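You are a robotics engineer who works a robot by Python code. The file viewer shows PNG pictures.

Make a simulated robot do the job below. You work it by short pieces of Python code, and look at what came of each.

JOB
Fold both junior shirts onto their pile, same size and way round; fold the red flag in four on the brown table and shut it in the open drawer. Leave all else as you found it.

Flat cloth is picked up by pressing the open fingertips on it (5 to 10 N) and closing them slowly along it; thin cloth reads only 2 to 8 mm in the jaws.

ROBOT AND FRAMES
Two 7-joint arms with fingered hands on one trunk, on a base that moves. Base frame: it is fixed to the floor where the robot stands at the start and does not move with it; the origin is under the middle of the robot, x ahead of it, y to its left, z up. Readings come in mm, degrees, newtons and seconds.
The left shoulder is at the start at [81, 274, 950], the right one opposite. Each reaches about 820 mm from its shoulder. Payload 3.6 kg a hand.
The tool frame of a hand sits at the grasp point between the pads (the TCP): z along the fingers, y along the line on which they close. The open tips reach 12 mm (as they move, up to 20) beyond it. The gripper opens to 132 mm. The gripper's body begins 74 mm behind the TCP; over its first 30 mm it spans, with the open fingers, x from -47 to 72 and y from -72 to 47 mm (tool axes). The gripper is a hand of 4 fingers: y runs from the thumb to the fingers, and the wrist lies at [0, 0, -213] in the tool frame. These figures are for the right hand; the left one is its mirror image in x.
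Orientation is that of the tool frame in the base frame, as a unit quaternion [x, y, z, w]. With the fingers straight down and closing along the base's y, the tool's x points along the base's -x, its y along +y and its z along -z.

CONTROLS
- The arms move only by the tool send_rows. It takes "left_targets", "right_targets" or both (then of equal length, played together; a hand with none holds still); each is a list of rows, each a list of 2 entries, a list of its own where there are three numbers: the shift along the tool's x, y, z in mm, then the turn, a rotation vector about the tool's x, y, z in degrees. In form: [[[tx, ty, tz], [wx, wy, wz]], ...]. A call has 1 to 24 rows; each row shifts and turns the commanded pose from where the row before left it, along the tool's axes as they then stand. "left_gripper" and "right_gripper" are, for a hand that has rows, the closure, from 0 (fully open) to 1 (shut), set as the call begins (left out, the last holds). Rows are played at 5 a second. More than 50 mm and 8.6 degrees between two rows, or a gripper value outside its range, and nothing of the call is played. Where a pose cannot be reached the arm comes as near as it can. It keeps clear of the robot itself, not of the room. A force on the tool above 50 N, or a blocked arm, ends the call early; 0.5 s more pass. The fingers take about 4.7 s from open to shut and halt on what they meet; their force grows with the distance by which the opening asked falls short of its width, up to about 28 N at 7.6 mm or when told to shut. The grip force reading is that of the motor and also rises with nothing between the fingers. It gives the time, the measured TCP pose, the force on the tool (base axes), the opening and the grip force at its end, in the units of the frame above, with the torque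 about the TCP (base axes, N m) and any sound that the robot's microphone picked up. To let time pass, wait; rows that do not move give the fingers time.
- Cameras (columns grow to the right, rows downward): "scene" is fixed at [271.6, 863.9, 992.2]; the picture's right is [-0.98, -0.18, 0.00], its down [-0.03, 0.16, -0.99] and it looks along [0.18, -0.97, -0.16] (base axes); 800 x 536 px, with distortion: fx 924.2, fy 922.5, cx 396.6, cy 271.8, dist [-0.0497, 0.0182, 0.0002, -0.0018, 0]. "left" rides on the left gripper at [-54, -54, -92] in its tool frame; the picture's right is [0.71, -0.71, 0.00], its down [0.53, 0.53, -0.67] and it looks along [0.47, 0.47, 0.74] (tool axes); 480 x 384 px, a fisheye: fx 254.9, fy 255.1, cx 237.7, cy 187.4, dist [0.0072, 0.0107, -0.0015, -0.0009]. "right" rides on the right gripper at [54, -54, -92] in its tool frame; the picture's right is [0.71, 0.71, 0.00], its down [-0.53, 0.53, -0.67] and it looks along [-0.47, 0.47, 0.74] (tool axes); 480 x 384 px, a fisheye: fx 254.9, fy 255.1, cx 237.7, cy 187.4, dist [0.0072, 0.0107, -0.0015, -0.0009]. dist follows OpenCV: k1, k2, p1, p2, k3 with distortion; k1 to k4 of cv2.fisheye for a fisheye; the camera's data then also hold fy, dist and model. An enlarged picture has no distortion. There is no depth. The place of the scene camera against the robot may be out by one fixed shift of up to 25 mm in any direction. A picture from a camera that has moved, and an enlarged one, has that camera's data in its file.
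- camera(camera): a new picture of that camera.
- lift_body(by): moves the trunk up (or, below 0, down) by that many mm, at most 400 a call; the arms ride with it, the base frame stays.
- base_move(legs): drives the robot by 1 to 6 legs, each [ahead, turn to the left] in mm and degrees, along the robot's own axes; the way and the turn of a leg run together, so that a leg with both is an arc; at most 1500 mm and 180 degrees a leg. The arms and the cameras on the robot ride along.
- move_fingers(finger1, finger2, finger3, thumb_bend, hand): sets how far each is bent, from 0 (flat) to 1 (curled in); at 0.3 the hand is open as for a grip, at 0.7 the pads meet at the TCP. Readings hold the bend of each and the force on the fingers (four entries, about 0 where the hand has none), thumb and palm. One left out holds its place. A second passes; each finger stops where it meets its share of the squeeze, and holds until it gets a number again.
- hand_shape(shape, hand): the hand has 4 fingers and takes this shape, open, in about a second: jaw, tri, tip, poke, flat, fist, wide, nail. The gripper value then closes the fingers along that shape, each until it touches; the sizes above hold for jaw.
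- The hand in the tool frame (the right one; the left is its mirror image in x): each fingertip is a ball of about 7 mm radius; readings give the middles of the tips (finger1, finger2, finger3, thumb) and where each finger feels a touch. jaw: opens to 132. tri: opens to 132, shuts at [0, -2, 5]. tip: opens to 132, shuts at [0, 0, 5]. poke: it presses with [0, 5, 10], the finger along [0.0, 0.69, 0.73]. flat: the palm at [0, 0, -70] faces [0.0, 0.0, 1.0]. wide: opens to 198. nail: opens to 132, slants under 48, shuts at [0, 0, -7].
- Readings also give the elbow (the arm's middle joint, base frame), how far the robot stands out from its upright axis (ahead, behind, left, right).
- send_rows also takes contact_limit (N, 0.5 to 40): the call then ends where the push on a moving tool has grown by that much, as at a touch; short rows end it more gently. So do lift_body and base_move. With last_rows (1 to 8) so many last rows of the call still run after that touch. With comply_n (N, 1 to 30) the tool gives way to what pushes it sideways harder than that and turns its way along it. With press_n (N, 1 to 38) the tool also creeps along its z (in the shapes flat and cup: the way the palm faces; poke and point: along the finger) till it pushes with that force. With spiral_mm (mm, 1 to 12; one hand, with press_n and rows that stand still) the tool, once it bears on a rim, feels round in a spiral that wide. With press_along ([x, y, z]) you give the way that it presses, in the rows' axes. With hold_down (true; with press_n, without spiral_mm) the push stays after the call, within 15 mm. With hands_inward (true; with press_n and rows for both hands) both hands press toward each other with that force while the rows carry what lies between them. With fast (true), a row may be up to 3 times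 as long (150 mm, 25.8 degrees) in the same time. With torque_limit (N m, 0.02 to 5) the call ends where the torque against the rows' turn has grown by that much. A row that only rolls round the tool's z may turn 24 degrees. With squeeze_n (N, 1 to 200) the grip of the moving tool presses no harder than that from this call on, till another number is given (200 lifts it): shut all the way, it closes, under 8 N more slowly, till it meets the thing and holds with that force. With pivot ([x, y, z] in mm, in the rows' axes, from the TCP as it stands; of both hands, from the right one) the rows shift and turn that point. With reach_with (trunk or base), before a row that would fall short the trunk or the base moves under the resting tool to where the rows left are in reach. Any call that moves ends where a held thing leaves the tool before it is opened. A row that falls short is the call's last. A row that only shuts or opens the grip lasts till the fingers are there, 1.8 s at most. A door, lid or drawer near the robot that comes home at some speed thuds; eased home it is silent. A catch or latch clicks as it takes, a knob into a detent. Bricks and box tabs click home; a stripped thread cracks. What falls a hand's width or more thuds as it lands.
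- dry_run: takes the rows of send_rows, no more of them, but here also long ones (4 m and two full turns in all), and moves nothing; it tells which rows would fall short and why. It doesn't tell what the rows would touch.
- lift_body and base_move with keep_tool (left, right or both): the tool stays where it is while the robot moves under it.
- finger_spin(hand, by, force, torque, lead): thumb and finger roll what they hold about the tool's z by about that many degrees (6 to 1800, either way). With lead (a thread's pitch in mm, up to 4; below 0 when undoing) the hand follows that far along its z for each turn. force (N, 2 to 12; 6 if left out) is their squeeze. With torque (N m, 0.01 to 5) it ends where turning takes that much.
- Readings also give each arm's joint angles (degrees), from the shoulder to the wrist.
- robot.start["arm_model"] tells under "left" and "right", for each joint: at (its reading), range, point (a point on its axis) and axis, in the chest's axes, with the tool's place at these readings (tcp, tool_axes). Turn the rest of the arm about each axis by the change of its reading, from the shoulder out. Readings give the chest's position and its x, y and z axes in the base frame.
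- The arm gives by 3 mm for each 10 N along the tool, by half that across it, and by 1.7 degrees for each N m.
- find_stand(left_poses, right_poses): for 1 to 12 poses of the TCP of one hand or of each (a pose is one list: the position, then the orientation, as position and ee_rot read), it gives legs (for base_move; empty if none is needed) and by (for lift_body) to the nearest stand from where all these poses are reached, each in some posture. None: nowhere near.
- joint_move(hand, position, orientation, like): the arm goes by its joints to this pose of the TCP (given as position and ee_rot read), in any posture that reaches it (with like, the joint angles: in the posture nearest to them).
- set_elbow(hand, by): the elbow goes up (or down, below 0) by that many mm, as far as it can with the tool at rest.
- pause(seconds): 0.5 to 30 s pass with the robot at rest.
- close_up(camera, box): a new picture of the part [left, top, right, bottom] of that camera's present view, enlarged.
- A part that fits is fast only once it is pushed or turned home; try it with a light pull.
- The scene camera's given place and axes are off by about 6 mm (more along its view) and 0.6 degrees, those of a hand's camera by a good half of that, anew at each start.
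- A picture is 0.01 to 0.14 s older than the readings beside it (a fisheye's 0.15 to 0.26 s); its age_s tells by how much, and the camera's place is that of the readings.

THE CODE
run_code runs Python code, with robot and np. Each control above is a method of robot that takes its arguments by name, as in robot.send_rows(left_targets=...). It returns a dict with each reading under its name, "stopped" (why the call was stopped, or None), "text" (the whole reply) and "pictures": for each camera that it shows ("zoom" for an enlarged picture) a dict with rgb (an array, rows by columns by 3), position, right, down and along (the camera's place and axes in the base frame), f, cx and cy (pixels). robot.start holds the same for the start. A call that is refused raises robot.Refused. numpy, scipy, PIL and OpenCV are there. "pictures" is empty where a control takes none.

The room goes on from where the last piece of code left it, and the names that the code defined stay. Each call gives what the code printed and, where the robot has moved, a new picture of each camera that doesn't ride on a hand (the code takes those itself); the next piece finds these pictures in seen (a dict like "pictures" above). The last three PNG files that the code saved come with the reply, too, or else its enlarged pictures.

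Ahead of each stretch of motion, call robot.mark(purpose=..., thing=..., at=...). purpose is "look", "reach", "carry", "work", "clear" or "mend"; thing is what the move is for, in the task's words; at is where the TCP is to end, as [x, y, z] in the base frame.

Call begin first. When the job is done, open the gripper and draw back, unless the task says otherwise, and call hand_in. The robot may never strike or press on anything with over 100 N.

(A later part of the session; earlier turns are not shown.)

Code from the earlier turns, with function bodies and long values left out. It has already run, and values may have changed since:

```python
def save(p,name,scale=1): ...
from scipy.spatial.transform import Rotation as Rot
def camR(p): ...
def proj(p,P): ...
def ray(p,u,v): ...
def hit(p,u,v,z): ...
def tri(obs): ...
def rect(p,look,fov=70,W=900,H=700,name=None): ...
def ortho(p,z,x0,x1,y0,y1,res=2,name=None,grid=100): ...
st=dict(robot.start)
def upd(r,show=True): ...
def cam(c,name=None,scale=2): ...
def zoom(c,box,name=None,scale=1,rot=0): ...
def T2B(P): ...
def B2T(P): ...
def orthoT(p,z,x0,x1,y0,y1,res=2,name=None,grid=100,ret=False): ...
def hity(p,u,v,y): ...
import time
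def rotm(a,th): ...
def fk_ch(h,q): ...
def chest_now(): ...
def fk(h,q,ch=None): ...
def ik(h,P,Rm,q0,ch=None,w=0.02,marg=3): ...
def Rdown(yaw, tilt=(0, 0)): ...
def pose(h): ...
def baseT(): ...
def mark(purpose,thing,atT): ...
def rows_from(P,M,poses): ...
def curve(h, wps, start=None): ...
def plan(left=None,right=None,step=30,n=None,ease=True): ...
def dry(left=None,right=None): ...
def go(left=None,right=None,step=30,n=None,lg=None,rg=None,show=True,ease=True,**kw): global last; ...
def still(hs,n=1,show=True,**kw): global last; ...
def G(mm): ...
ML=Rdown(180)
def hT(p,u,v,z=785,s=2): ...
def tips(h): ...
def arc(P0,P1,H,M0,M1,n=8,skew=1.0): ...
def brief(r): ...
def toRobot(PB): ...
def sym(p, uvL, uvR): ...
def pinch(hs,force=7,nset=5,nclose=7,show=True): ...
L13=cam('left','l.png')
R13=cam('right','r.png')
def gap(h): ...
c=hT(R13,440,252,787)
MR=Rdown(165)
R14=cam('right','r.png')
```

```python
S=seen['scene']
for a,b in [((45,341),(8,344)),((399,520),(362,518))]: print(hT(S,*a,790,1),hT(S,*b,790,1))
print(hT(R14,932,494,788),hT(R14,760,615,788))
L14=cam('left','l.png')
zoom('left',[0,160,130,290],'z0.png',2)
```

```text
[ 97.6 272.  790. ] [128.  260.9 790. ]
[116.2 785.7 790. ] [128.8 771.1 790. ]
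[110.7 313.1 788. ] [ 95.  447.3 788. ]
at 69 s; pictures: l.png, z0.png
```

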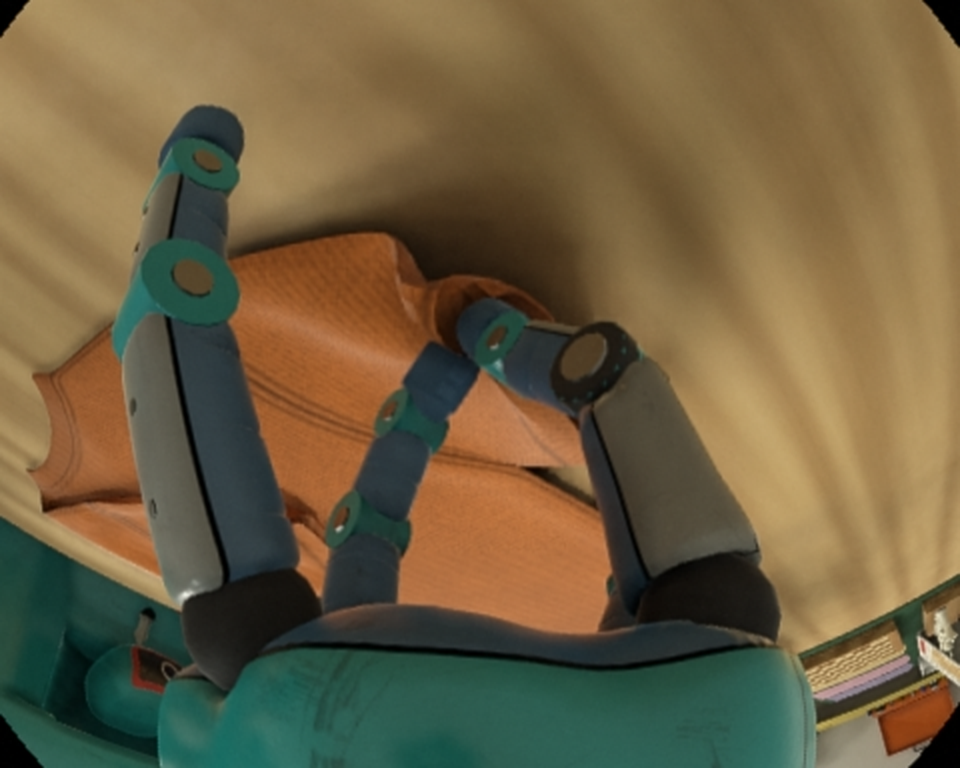

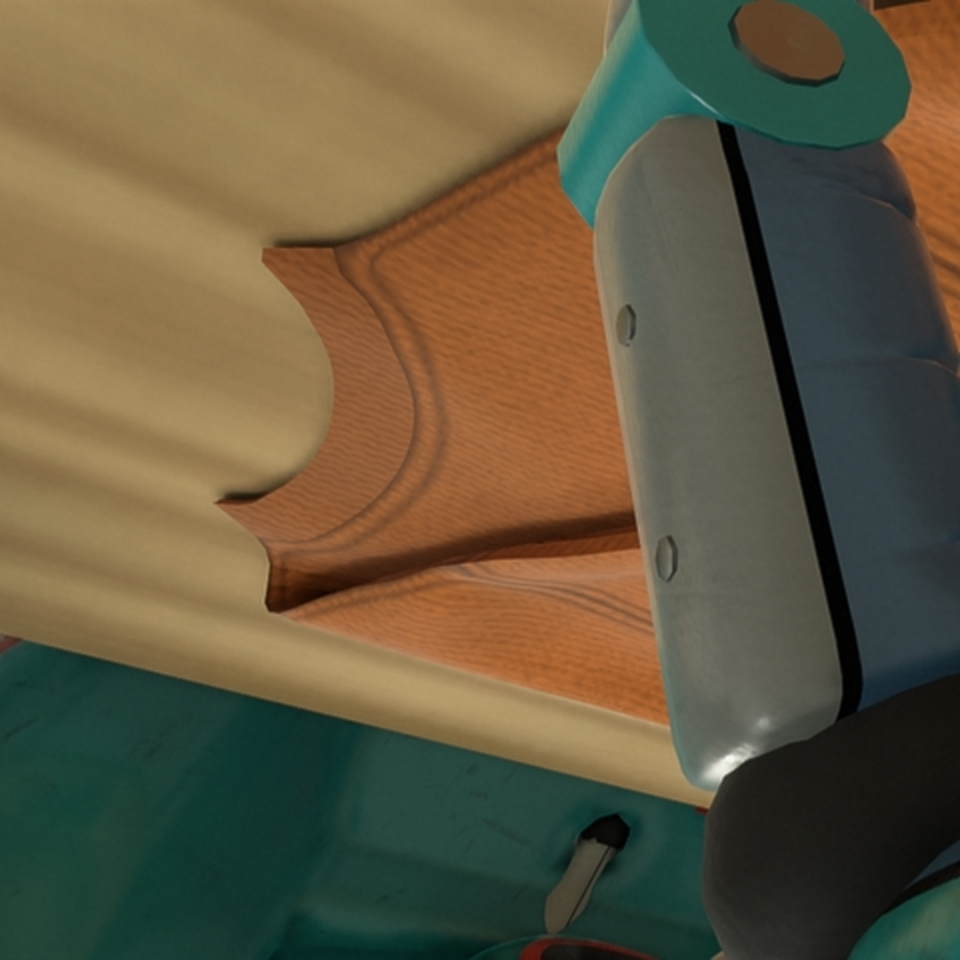

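```python
PL,_=pose('left');PR,_=pose('right')
ML1=Rdown(180,(25,0)); MR1=Rdown(180,(45,0))
wl=arc([463,688,800],[190,680,822],108,ML,ML1)[1:]; wr=arc([363,346,800],[299,342,809],22,MR,MR1)
dry(left=wl,right=wr)
mark('work','orange junior shirt, fold far side',[190,680,822])
r=go(left=wl,right=wr,step=20)
L15=cam('left','l.png');R15=cam('right','r.png'); print(gap('left'),gap('right'))
```

```text
every row is in reach
left fingertips at the last pose, as now bent (base frame): [[422.0, 465.0, 820.0], [478.0, 412.0, 815.0], [543.0, 373.0, 819.0], [485.0, 421.0, 820.0]]
right fingertips at the last pose, as now bent (base frame): [[878.0, 255.0, 802.0], [812.0, 294.0, 794.0], [754.0, 349.0, 802.0], [818.0, 302.0, 802.0]]
t=77.0 stop=None baseT=[-201.9  668.4  -10.2] chestz=947.5
 left: T=[190.7 678.5 823.1] z_ax=[ 0.42  0.   -0.91] y_ax=[-0.91 -0.   -0.42] F=[0.4 2.2 0.4] open=0.0 ff=28.1 q=[115, 42, -81, 129, -96, 90, 122]
 right: T=[298.7 341.9 805.3] z_ax=[ 0.7  -0.   -0.71] y_ax=[-0.71  0.   -0.7 ] F=[0.2 0.1 0.5] open=3.8 ff=27.9 q=[83, 75, -70, 126, -130, 64, 72]
10.0 11.3
at 77 s; pictures: scene, l.png, r.png
```

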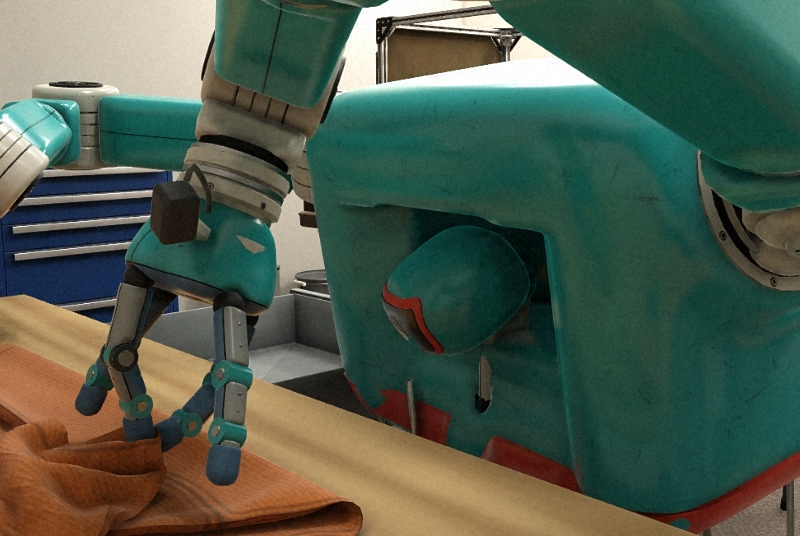

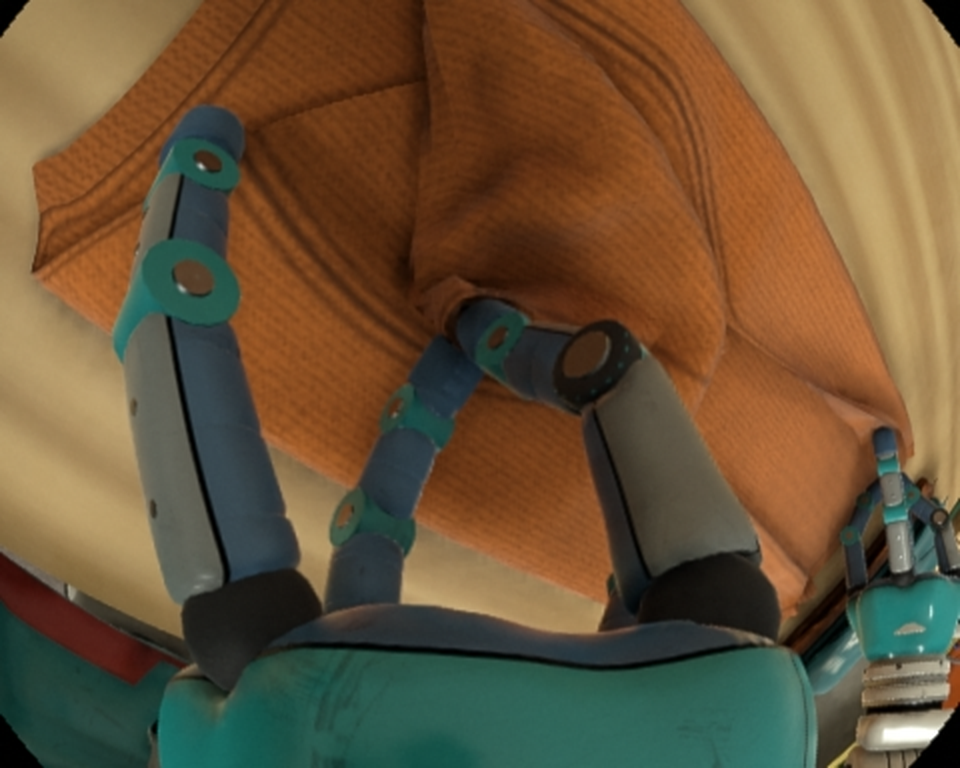

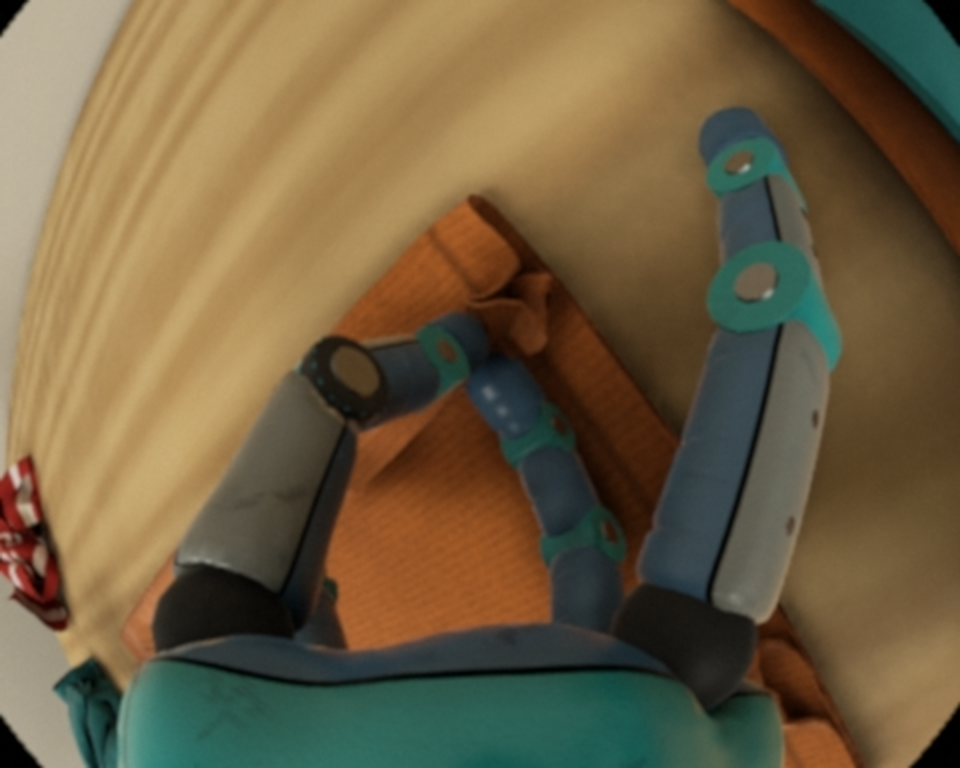

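```python
ZL=zoom('left',[0,0,480,384],'z0.png',2)
a=orthoT(ZL,790,50,450,250,850,0.75,'o0.png',50); b=orthoT(R15,790,50,450,250,850,0.75,'o1.png',50)
print(hT(R15,470,196,790),hT(R15,330,330,790),hT(R15,122,632,790),hT(L15,685,0,790),hT(L15,800,180,790),hT(L15,908,420,790))
print(hT(L15,32,270,790),hT(L15,270,442,790),hT(L15,600,600,790))
```

```text
[338.8 327.  790. ] [339.8 392.2 790. ] [303.8 806.4 790. ] [324.6 689.3 790. ] [326.6 602.5 790. ] [346.2 364.  790. ]
[131.7 786.9 790. ] [128.5 697.3 790. ] [131.5 524.6 790. ]
at 77 s; pictures: z0.png, o0.png, o1.png
```

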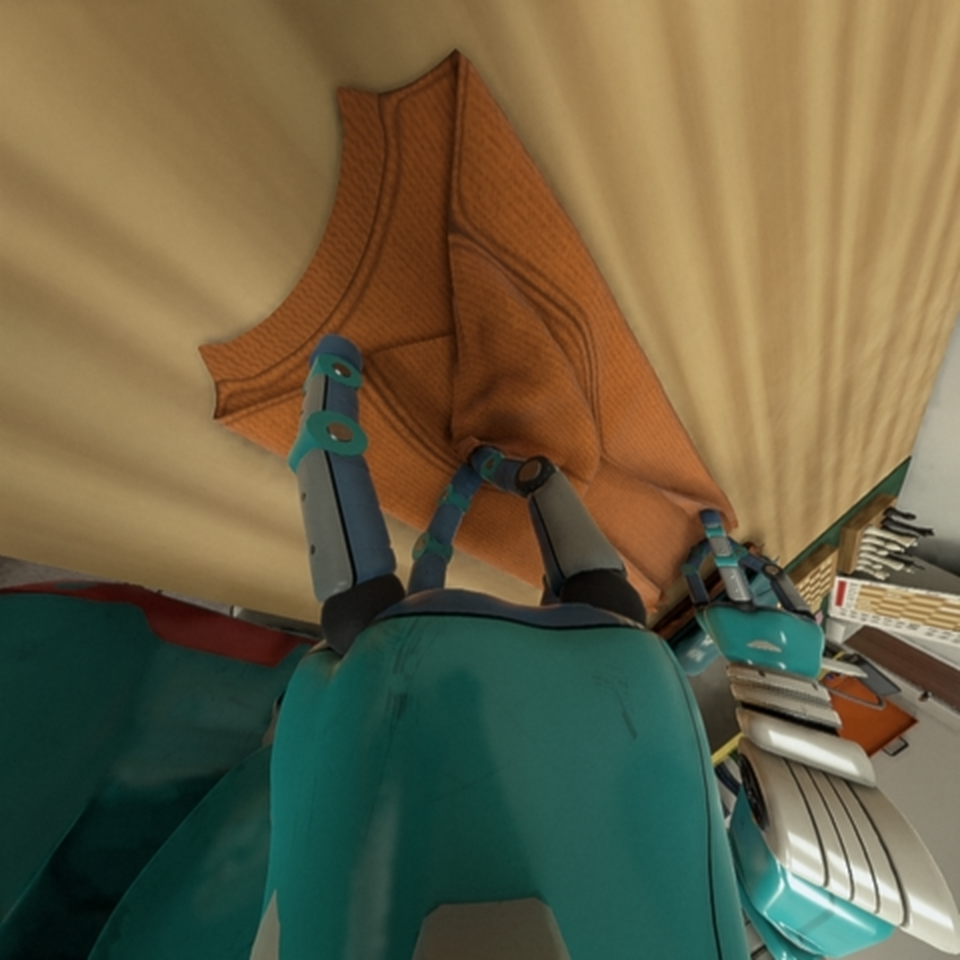

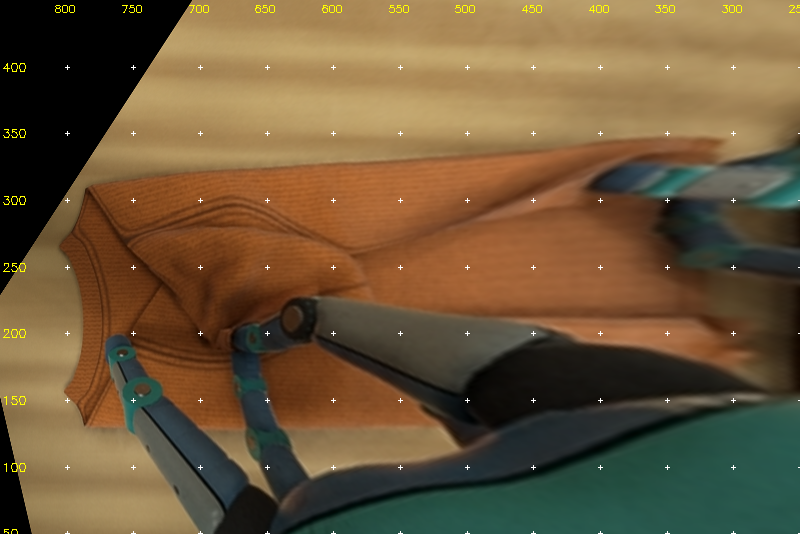

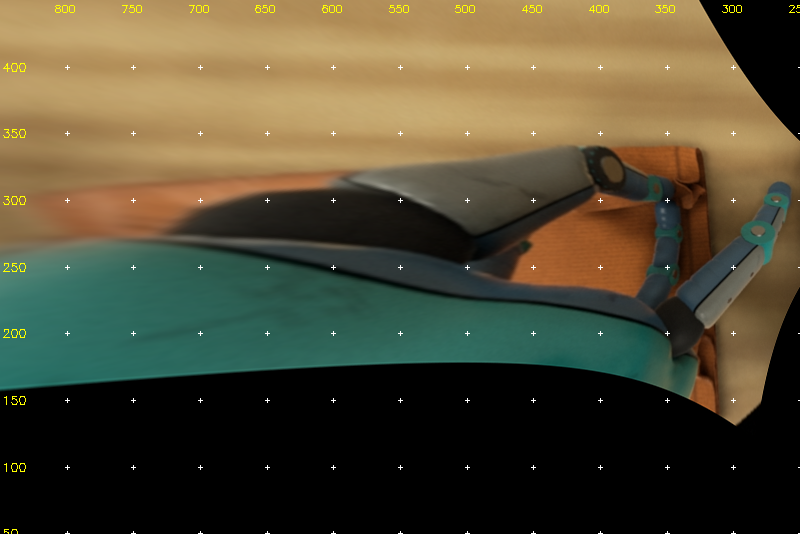

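```python
r=go(left=[([192,680,816],ML1)],right=[([277,341,809],MR1)],step=8,show=False)
mark('clear','orange junior shirt',[200,700,900])
still(['left','right'],1,show=False,left_gripper=G(20),right_gripper=G(20))
r=go(left=[([165,677,822],ML1),([160,690,850],Rdown(180,(12,0))),([190,740,905],Rdown(180))],right=[([245,340,814],MR1),([228,340,840],Rdown(180,(30,0))),([260,400,905],Rdown(180,(5,0)))],step=20)
L16=cam('left');R16=cam('right')
ZL=zoom('left',[0,0,480,384]);ZR=zoom('right',[0,0,480,384])
a=orthoT(ZL,790,50,450,250,850,0.6,'o0.png',50); b=orthoT(ZR,790,50,450,250,850,0.6,'o1.png',50)
```

```text
t=83.0 stop=None baseT=[-201.9  668.4  -10.2] chestz=947.0
 left: T=[189.8 739.6 904.6] z_ax=[ 0.  0. -1.] y_ax=[-1.  0. -0.] F=[-0.   0.2  0. ] open=20.6 ff=0.1 q=[112, 58, -67, 118, -65, 95, 97]
 right: T=[259.4 399.2 905. ] z_ax=[ 0.09  0.   -1.  ] y_ax=[-1.   -0.01 -0.09] F=[ 0.2 -0.2 -0.5] open=20.6 ff=0.0 q=[106, 59, -68, 97, -77, 97, 53]
at 83 s; pictures: scene, o0.png, o1.png
```

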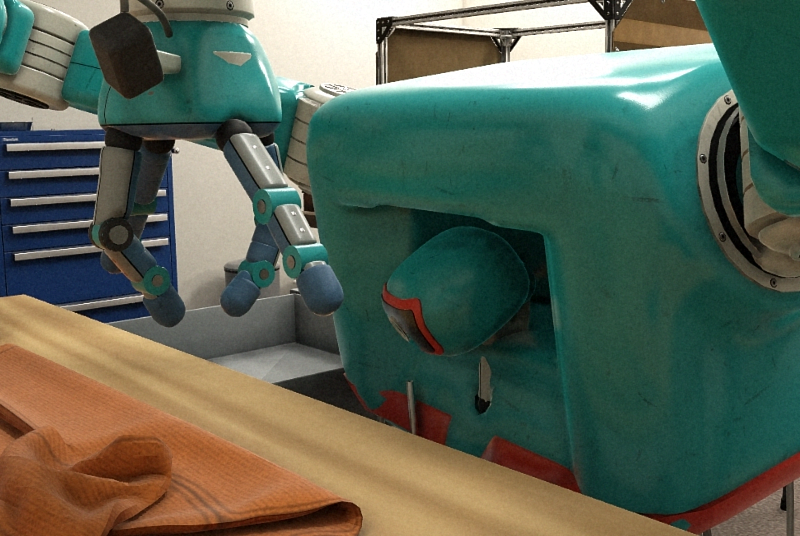

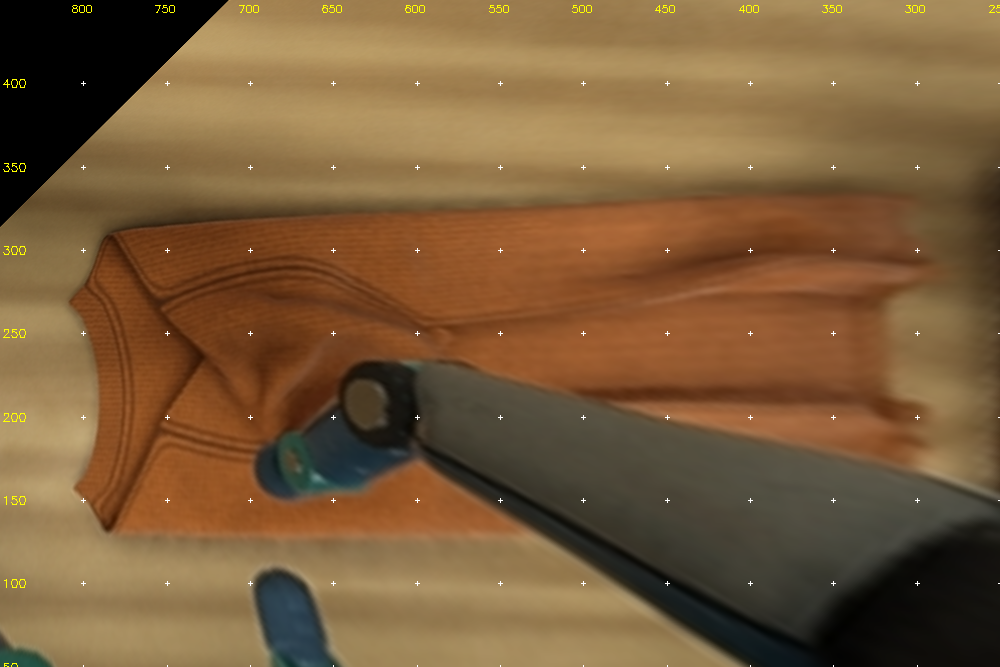

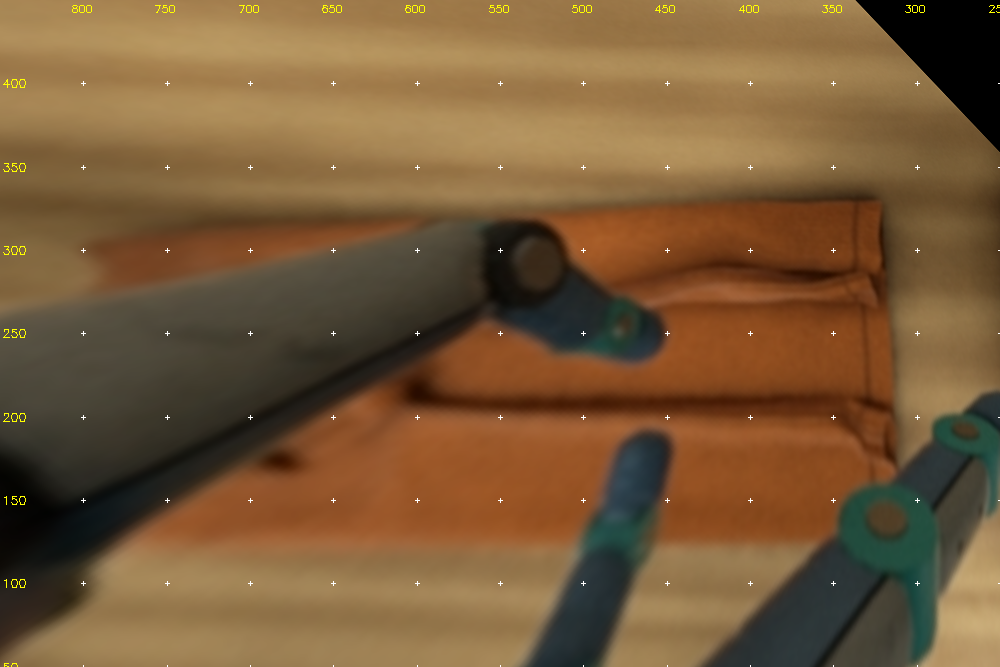

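```python
Zs=zoom('scene',[0,330,400,536],'z0.png',1.5)
Zl=zoom('left',[200,40,420,260],'z1.png',2)
Zr=zoom('right',[60,150,280,340],'z2.png',2)
```

```text
at 83 s; pictures: z0.png, z1.png, z2.png
```

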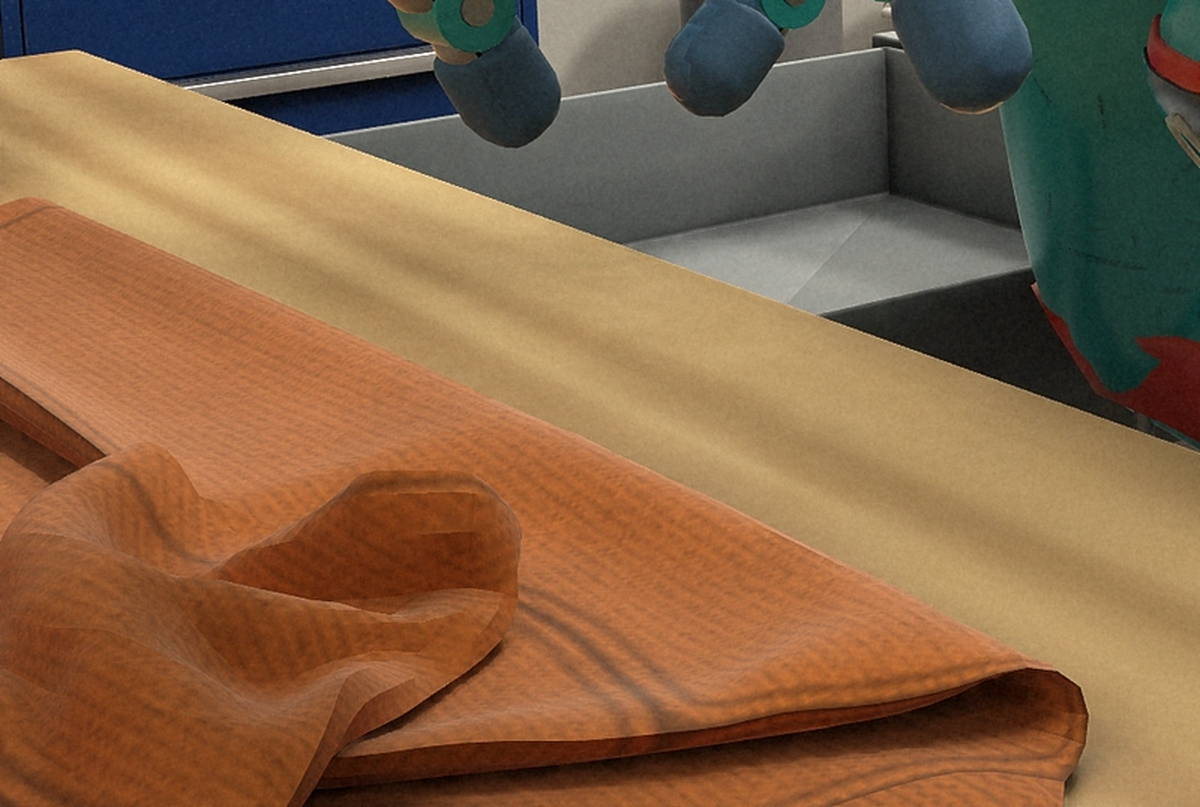

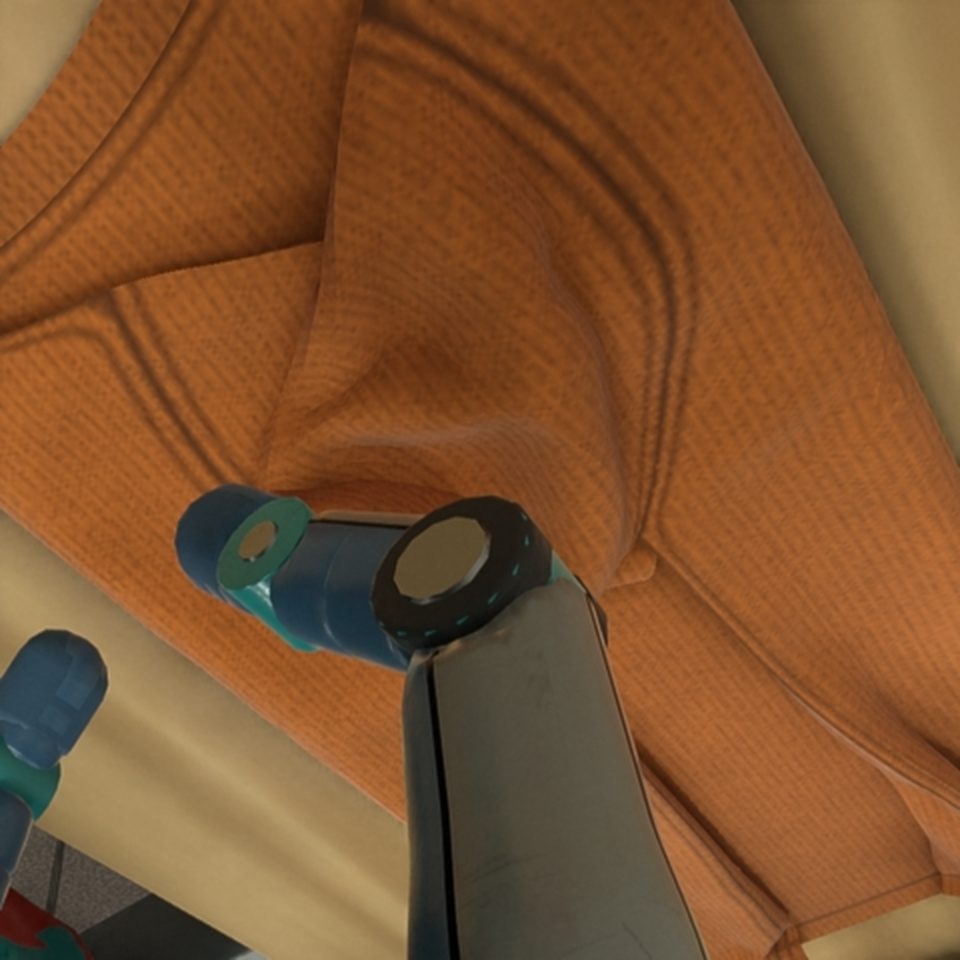

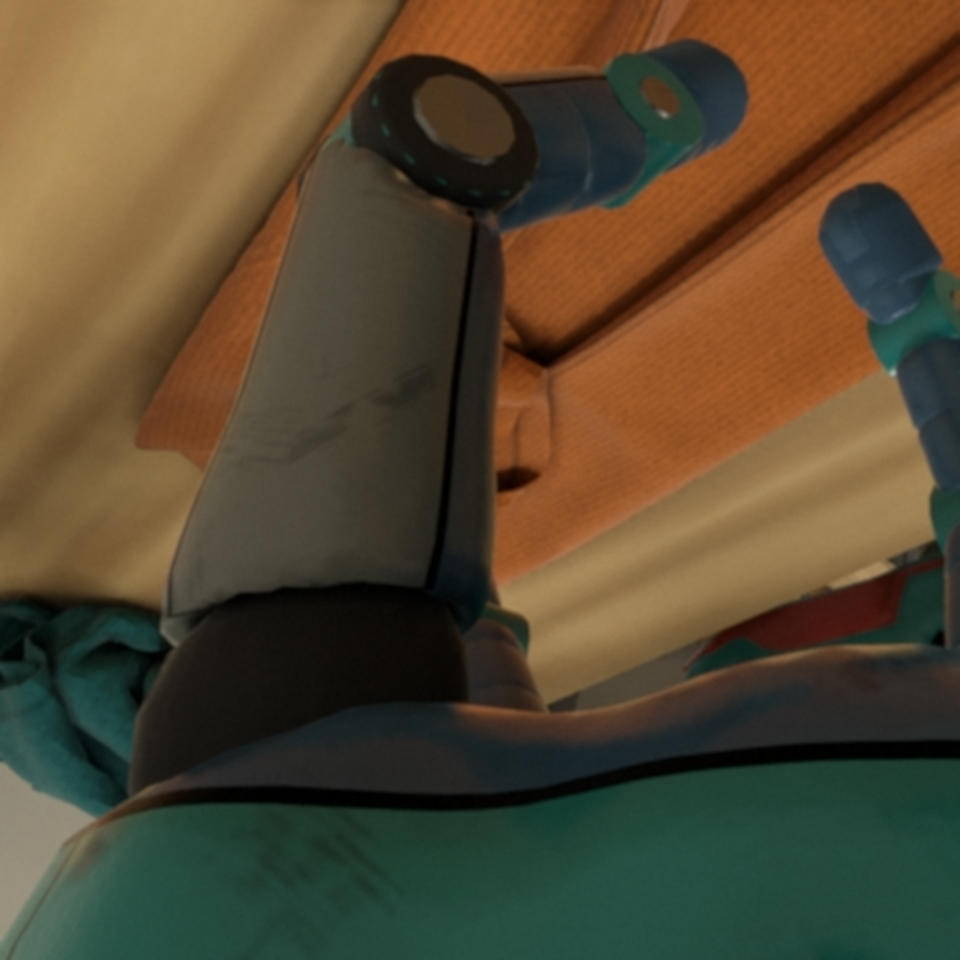

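```python
def Rt(yaw,t):
    # fingers down with pinch axis at yaw, then tilted so that the fingers point toward +y of the tool by t
    return Rdown(yaw)@Rot.from_euler('x',-t,degrees=True).as_matrix()
print(Rt(90,30)[:,2])
a=orthoT(ZL,787,100,350,700,850,0.25,'o0.png',25)
for yw in (108,115,125):
    print('yaw',yw)
    r=dry(left=[([300,777,880],Rdown(yw)),([297,777,800],Rdown(yw))],right=[([190,600,900],Rdown(140)),([152,775,860],Rdown(yw)),([152,775,800],Rdown(yw))])
```

```text
[ 0.    0.5  -0.87]
yaw 108
right hand would fall short: row 11, 12, 13, 14 (row 11: the arm would meet the robot's body; short by 25.0 mm and 6.0 degrees; the last pose is in reach with the trunk moved by -150.0 mm; with reach_with the robot looks for a place from which the rows are in reach)
left fingertips at the last pose, as now bent (base frame): [[499.0, 652.0, 810.0], [452.0, 567.0, 795.0], [437.0, 473.0, 808.0], [484.0, 556.0, 796.0]]
right fingertips at the last pose, as now bent (base frame): [[350.0, 357.0, 809.0], [365.0, 452.0, 796.0], [414.0, 538.0, 811.0], [397.0, 441.0, 796.0]]
yaw 115
right hand would fall short: row 11, 12, 13, 14 (row 11: the arm would meet the robot's body; short by 25.0 mm and 5.0 degrees; the last pose is in reach with the trunk moved by -150.0 mm; with reach_with the robot looks for a place from which the rows are in reach)
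left fingertips at the last pose, as now bent (base frame): [[488.0, 655.0, 810.0], [451.0, 565.0, 795.0], [448.0, 470.0, 808.0], [484.0, 558.0, 796.0]]
right fingertips at the last pose, as now bent (base frame): [[361.0, 354.0, 809.0], [365.0, 450.0, 796.0], [402.0, 541.0, 811.0], [398.0, 443.0, 796.0]]
yaw 125
right hand would fall short: row 11, 12, 13, 14 (row 11: the arm would meet the robot's body; short by 25.0 mm and 3.0 degrees; the last pose is in reach with the trunk moved by -150.0 mm; with reach_with the robot looks for a place from which the rows are in reach)
left fingertips at the last pose, as now bent (base frame): [[471.0, 658.0, 810.0], [451.0, 562.0, 795.0], [464.0, 468.0, 807.0], [485.0, 561.0, 795.0]]
right fingertips at the last pose, as now bent (base frame): [[377.0, 351.0, 809.0], [364.0, 447.0, 796.0], [386.0, 543.0, 811.0], [398.0, 446.0, 796.0]]
at 83 s; pictures: scene, o0.png
```

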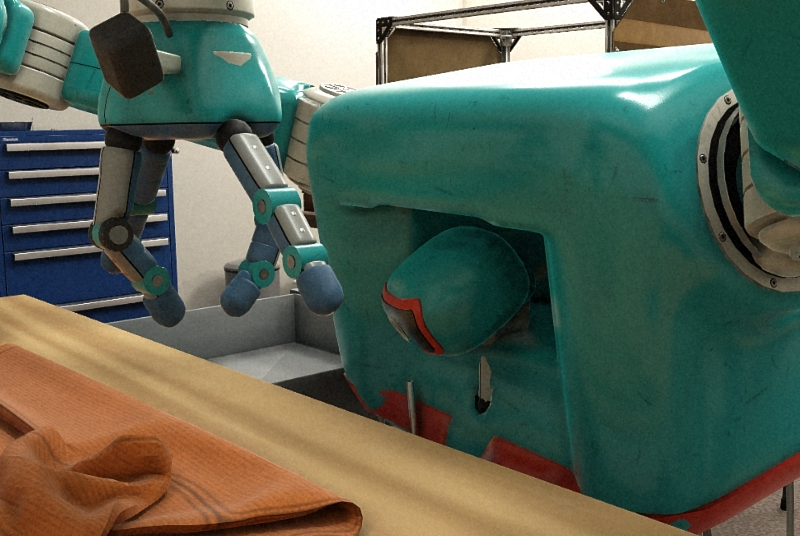

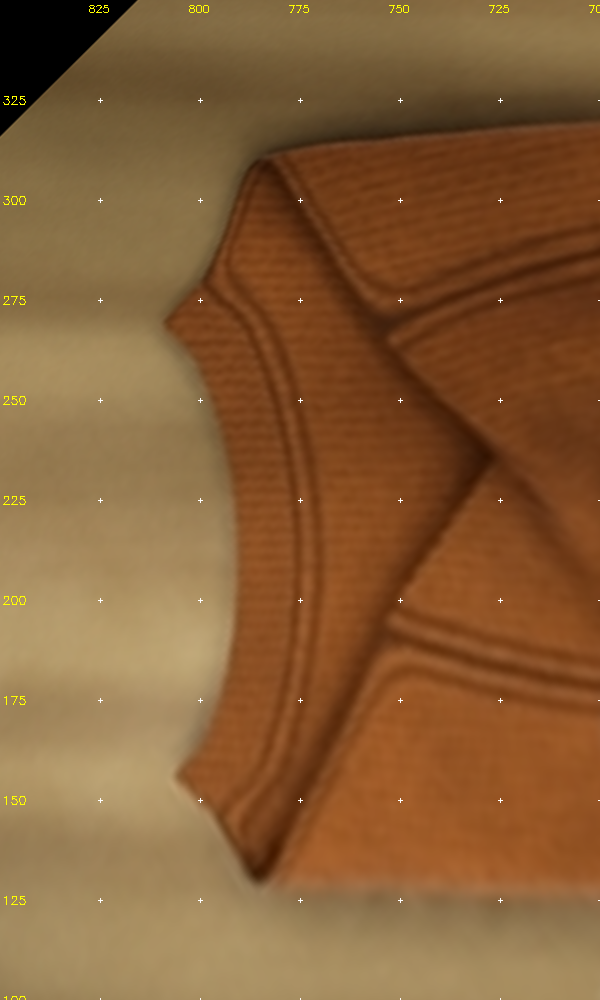

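```python
def dry(left=None,right=None,full=False):
    out,rr=plan(left,right,step=45)
    n=len(next(iter(out.values())))
    if n>24:
        idx=np.unique(np.linspace(0,n-1,24).round().astype(int)); rr={h:rows_from(*pose(h),[out[h][i] for i in idx]) for h in out}
    r=robot.dry_run(**{h+'_targets':rr[h] for h in rr})
    print(f'[{min(n,24)} rows]','\n'.join(l for l in r['text'].split('\n') if full or 'fingertips' not in l)); return r
print('right near, left away'); dry(left=[([330,950,950],Rdown(180))],right=[([190,600,900],Rdown(140)),([152,775,860],Rdown(108)),([152,775,800],Rdown(108))])
print('right near yaw 180'); dry(left=[([330,950,950],Rdown(180))],right=[([190,600,900],Rdown(180)),([152,775,860],Rdown(180)),([152,775,800],Rdown(180))])
for yl,yr in((288,288),(108,108),(288,108),(108,288)):
    print('swap',yl,yr)
    dry(left=[([150,790,880],Rdown((180+yl)/2)),([150,775,850],Rdown(yl)),([150,775,800],Rdown(yl))],right=[([300,600,900],Rdown((180+yr)/2)),([297,777,860],Rdown(yr)),([297,777,800],Rdown(yr))])
```

```text
right near, left away
[14 rows] right hand would fall short: row 11, 12, 13, 14 (row 11: the arm would meet the robot's body; short by 25.0 mm and 6.0 degrees; the last pose is in reach with the trunk moved by -150.0 mm; with reach_with the robot looks for a place from which the rows are in reach)
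right near yaw 180
[14 rows] right hand would fall short: row 11, 12, 13, 14 (row 11: the arm would meet the robot's body; short by 25.0 mm and 0.0 degrees; the last pose is in reach with the trunk moved by -200.0 mm; with reach_with the robot looks for a place from which the rows are in reach)
swap 288 288
[17 rows] right hand would fall short: row 10, 11, 12, 13, 14 (row 10: the arm would meet the robot's body; short by 8.0 mm and 2.0 degrees; no clear posture reaches the last pose from here; it does with the tool turned by [27.0, 13.0, 0.0] degrees about the base axes; with reach_with the robot looks for a place from which the rows are in reach)
swap 108 108
[14 rows] right hand would fall short: row 9, 10, 11 (row 9: the arm would meet the robot's body; short by 48.0 mm and 7.0 degrees; no clear posture reaches the last pose from here; it does with the tool turned by [27.0, 13.0, 0.0] degrees about the base axes; with reach_with the robot looks for a place from which the rows are in reach)
swap 288 108
[17 rows] right hand would fall short: row 10, 11, 12, 13, 14 (row 10: the arm would meet the robot's body; short by 10.0 mm and 2.0 degrees; no clear posture reaches the last pose from here; it does with the tool turned by [27.0, 13.0, 0.0] degrees about the base axes; with reach_with the robot looks for a place from which the rows are in reach)
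swap 108 288
[17 rows] right hand would fall short: row 10, 11, 12, 13, 14 (row 10: the arm would meet the robot's body; short by 8.0 mm and 2.0 degrees; no clear posture reaches the last pose from here; it does with the tool turned by [27.0, 13.0, 0.0] degrees about the base axes; with reach_with the robot looks for a place from which the rows are in reach)
at 83 s; pictures: scene
```

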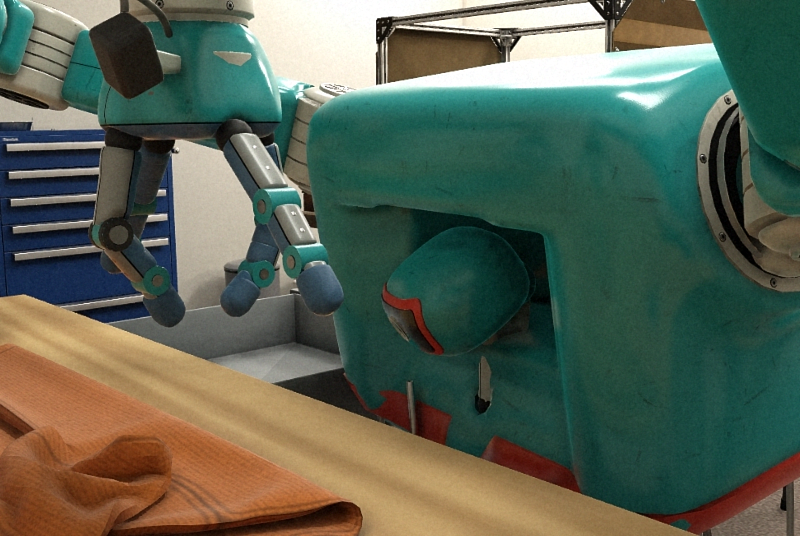

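```python
def R2T(x,y,z,b=None):
    b=baseT() if b is None else b; a=np.radians(b[2]); return np.array([b[0]+x*np.cos(a)-y*np.sin(a),b[1]+x*np.sin(a)+y*np.cos(a),z])
def T2R(P,b=None):
    b=baseT() if b is None else b; a=np.radians(b[2]); dx,dy=P[0]-b[0],P[1]-b[1]; return np.array([dx*np.cos(a)+dy*np.sin(a),-dx*np.sin(a)+dy*np.cos(a),P[2]])
def ok(left=None,right=None):
    out,rr=plan(left,right,step=45)
    n=len(next(iter(out.values())))
    if n>24:
        idx=np.unique(np.linspace(0,n-1,24).round().astype(int)); rr={h:rows_from(*pose(h),[out[h][i] for i in idx]) for h in out}
    r=robot.dry_run(**{h+'_targets':rr[h] for h in rr}); return r['text'].startswith('every row'),r['text'].split('\n')[0]
t0=time.time()
for x in (280,320,360,400,450,500,550):
    print(x,[(y,'.' if ok(left=[([330,950,950],Rdown(180))],right=[(R2T(x,y,860),Rdown(108)),(R2T(x,y,798),Rdown(108))])[0] else 'X') for y in (-40,0,40,80,120,160)])
print(time.time()-t0)
```

```text
280 [(-40, '.'), (0, '.'), (40, '.'), (80, '.'), (120, 'X'), (160, 'X')]
320 [(-40, '.'), (0, '.'), (40, '.'), (80, '.'), (120, '.'), (160, 'X')]
360 [(-40, '.'), (0, '.'), (40, '.'), (80, '.'), (120, '.'), (160, 'X')]
400 [(-40, '.'), (0, '.'), (40, '.'), (80, '.'), (120, '.'), (160, 'X')]
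450 [(-40, '.'), (0, '.'), (40, '.'), (80, '.'), (120, 'X'), (160, 'X')]
500 [(-40, '.'), (0, '.'), (40, '.'), (80, '.'), (120, 'X'), (160, 'X')]
550 [(-40, '.'), (0, '.'), (40, '.'), (80, 'X'), (120, 'X'), (160, 'X')]
6.4881062507629395
at 83 s; pictures: scene
```

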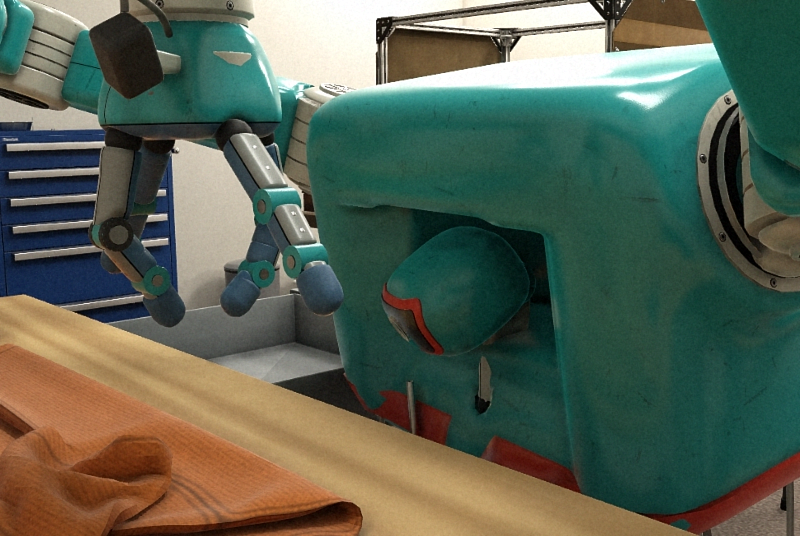

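```python
mark('reach','orange junior shirt, shoulder corners',[297,777,800])
upd(robot.base_move(legs=[[-35,11]]))
for yw in (108,115):
    wl=[([290,790,890],Rdown(140)),([297,777,850],Rdown(yw)),([297,777,800],Rdown(yw))]
    wr=[([170,640,895],Rdown(140)),([152,775,850],Rdown(yw)),([152,775,800],Rdown(yw))]
    dry(left=wl,right=wr)
    for H in (960,1000):
        dry(left=wl+[([297,777,H],Rdown(yw)),([297,680,H],Rdown(yw)),([297,610,H-40],Rdown(yw))],right=wr+[([152,775,H],Rdown(yw)),([152,680,H],Rdown(yw)),([152,610,H-40],Rdown(yw))])
```

```text
t=84.4 stop=None baseT=[-235.8  661.9    0.8] chestz=947.0
 left: T=[132.9 806.1 905.6] z_ax=[ 0.  0. -1.] y_ax=[-0.98 -0.2  -0.  ] F=[-0.2  0.1  0. ] open=20.6 ff=0.1 q=[112, 58, -67, 118, -64, 95, 97]
 right: T=[266.  484.8 905.9] z_ax=[ 0.09  0.02 -1.  ] y_ax=[-0.98 -0.19 -0.09] F=[ 0.4 -0.2 -0.4] open=20.6 ff=0.1 q=[106, 59, -68, 97, -76, 97, 53]
[14 rows] every row is in reach
[24 rows] left hand would fall short: row 24 (row 24: the arm would meet the robot's body; short by 20.0 mm and 0.0 degrees; the last pose is in reach with the trunk moved by 50.0 mm; with reach_with the robot looks for a place from which the rows are in reach)
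[24 rows] left hand would fall short: row 23, 24 (row 23: the arm would meet the robot's body; short by 27.0 mm and 0.0 degrees; the last pose is in reach with the trunk moved by 150.0 mm; with reach_with the robot looks for a place from which the rows are in reach)
[14 rows] every row is in reach
[24 rows] left hand would fall short: row 24 (row 24: the arm would meet the robot's body; short by 20.0 mm and 0.0 degrees; the last pose is in reach with the trunk moved by 50.0 mm; with reach_with the robot looks for a place from which the rows are in reach)
[24 rows] left hand would fall short: row 22, 23, 24 (row 22: the arm would meet the robot's body; short by 6.0 mm and 0.0 degrees; the last pose is in reach with the trunk moved by 150.0 mm; with reach_with the robot looks for a place from which the rows are in reach)
at 84 s; pictures: scene
```

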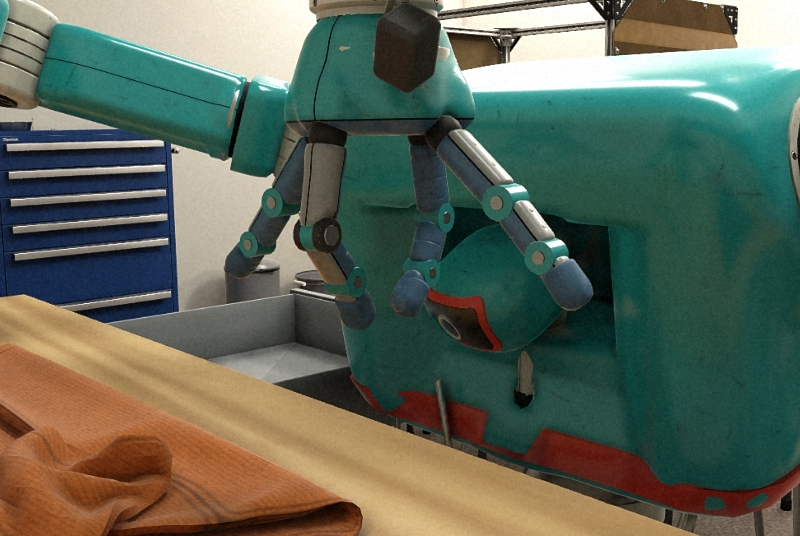

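```python
MS=Rt(110,-6)
wl=[([280,800,890],Rdown(140)),([297,777,845],MS)]
wr=[([190,600,900],Rdown(150)),([152,740,870],Rt(115,-4)),([150,775,845],MS)]
r=go(left=wl,right=wr,step=35,lg=G(44),rg=G(44))
L17=cam('left','l.png');R17=cam('right','r.png')
```

```text
t=88.0 stop=stopped in row 13 (right hand): the force on the tool passed its limit at 52 N (the readings are from after the stop) (hand on the other arm); the commanded pose is now the measured one baseT=[-235.8  661.9    0.9] chestz=945.3
 left: T=[302.  800.3 837.7] z_ax=[ 0.03 -0.1  -0.99] y_ax=[-0.25  0.96 -0.1 ] F=[ 3.7  9.7 -1. ] open=43.8 ff=0.1 q=[98, 46, -65, 85, -83, 94, -15]
 right: T=[153.8 756.9 849.9] z_ax=[ 0.05 -0.11 -0.99] y_ax=[-0.2   0.97 -0.12] F=[-3.2 -9.5 -0.6] open=44.7 ff=0.0 q=[120, 13, -75, 79, -75, 95, 170]
  >> stops so far: 1, the hardest at 52 N
  >> stopped in row 13 (right hand): the force on the tool passed its limit at 52 N (the readings are from after the stop) (hand on the other arm); the commanded pose is now the measured one
at 88 s; hardest force stop 52 N; pictures: scene, l.png, r.png
```

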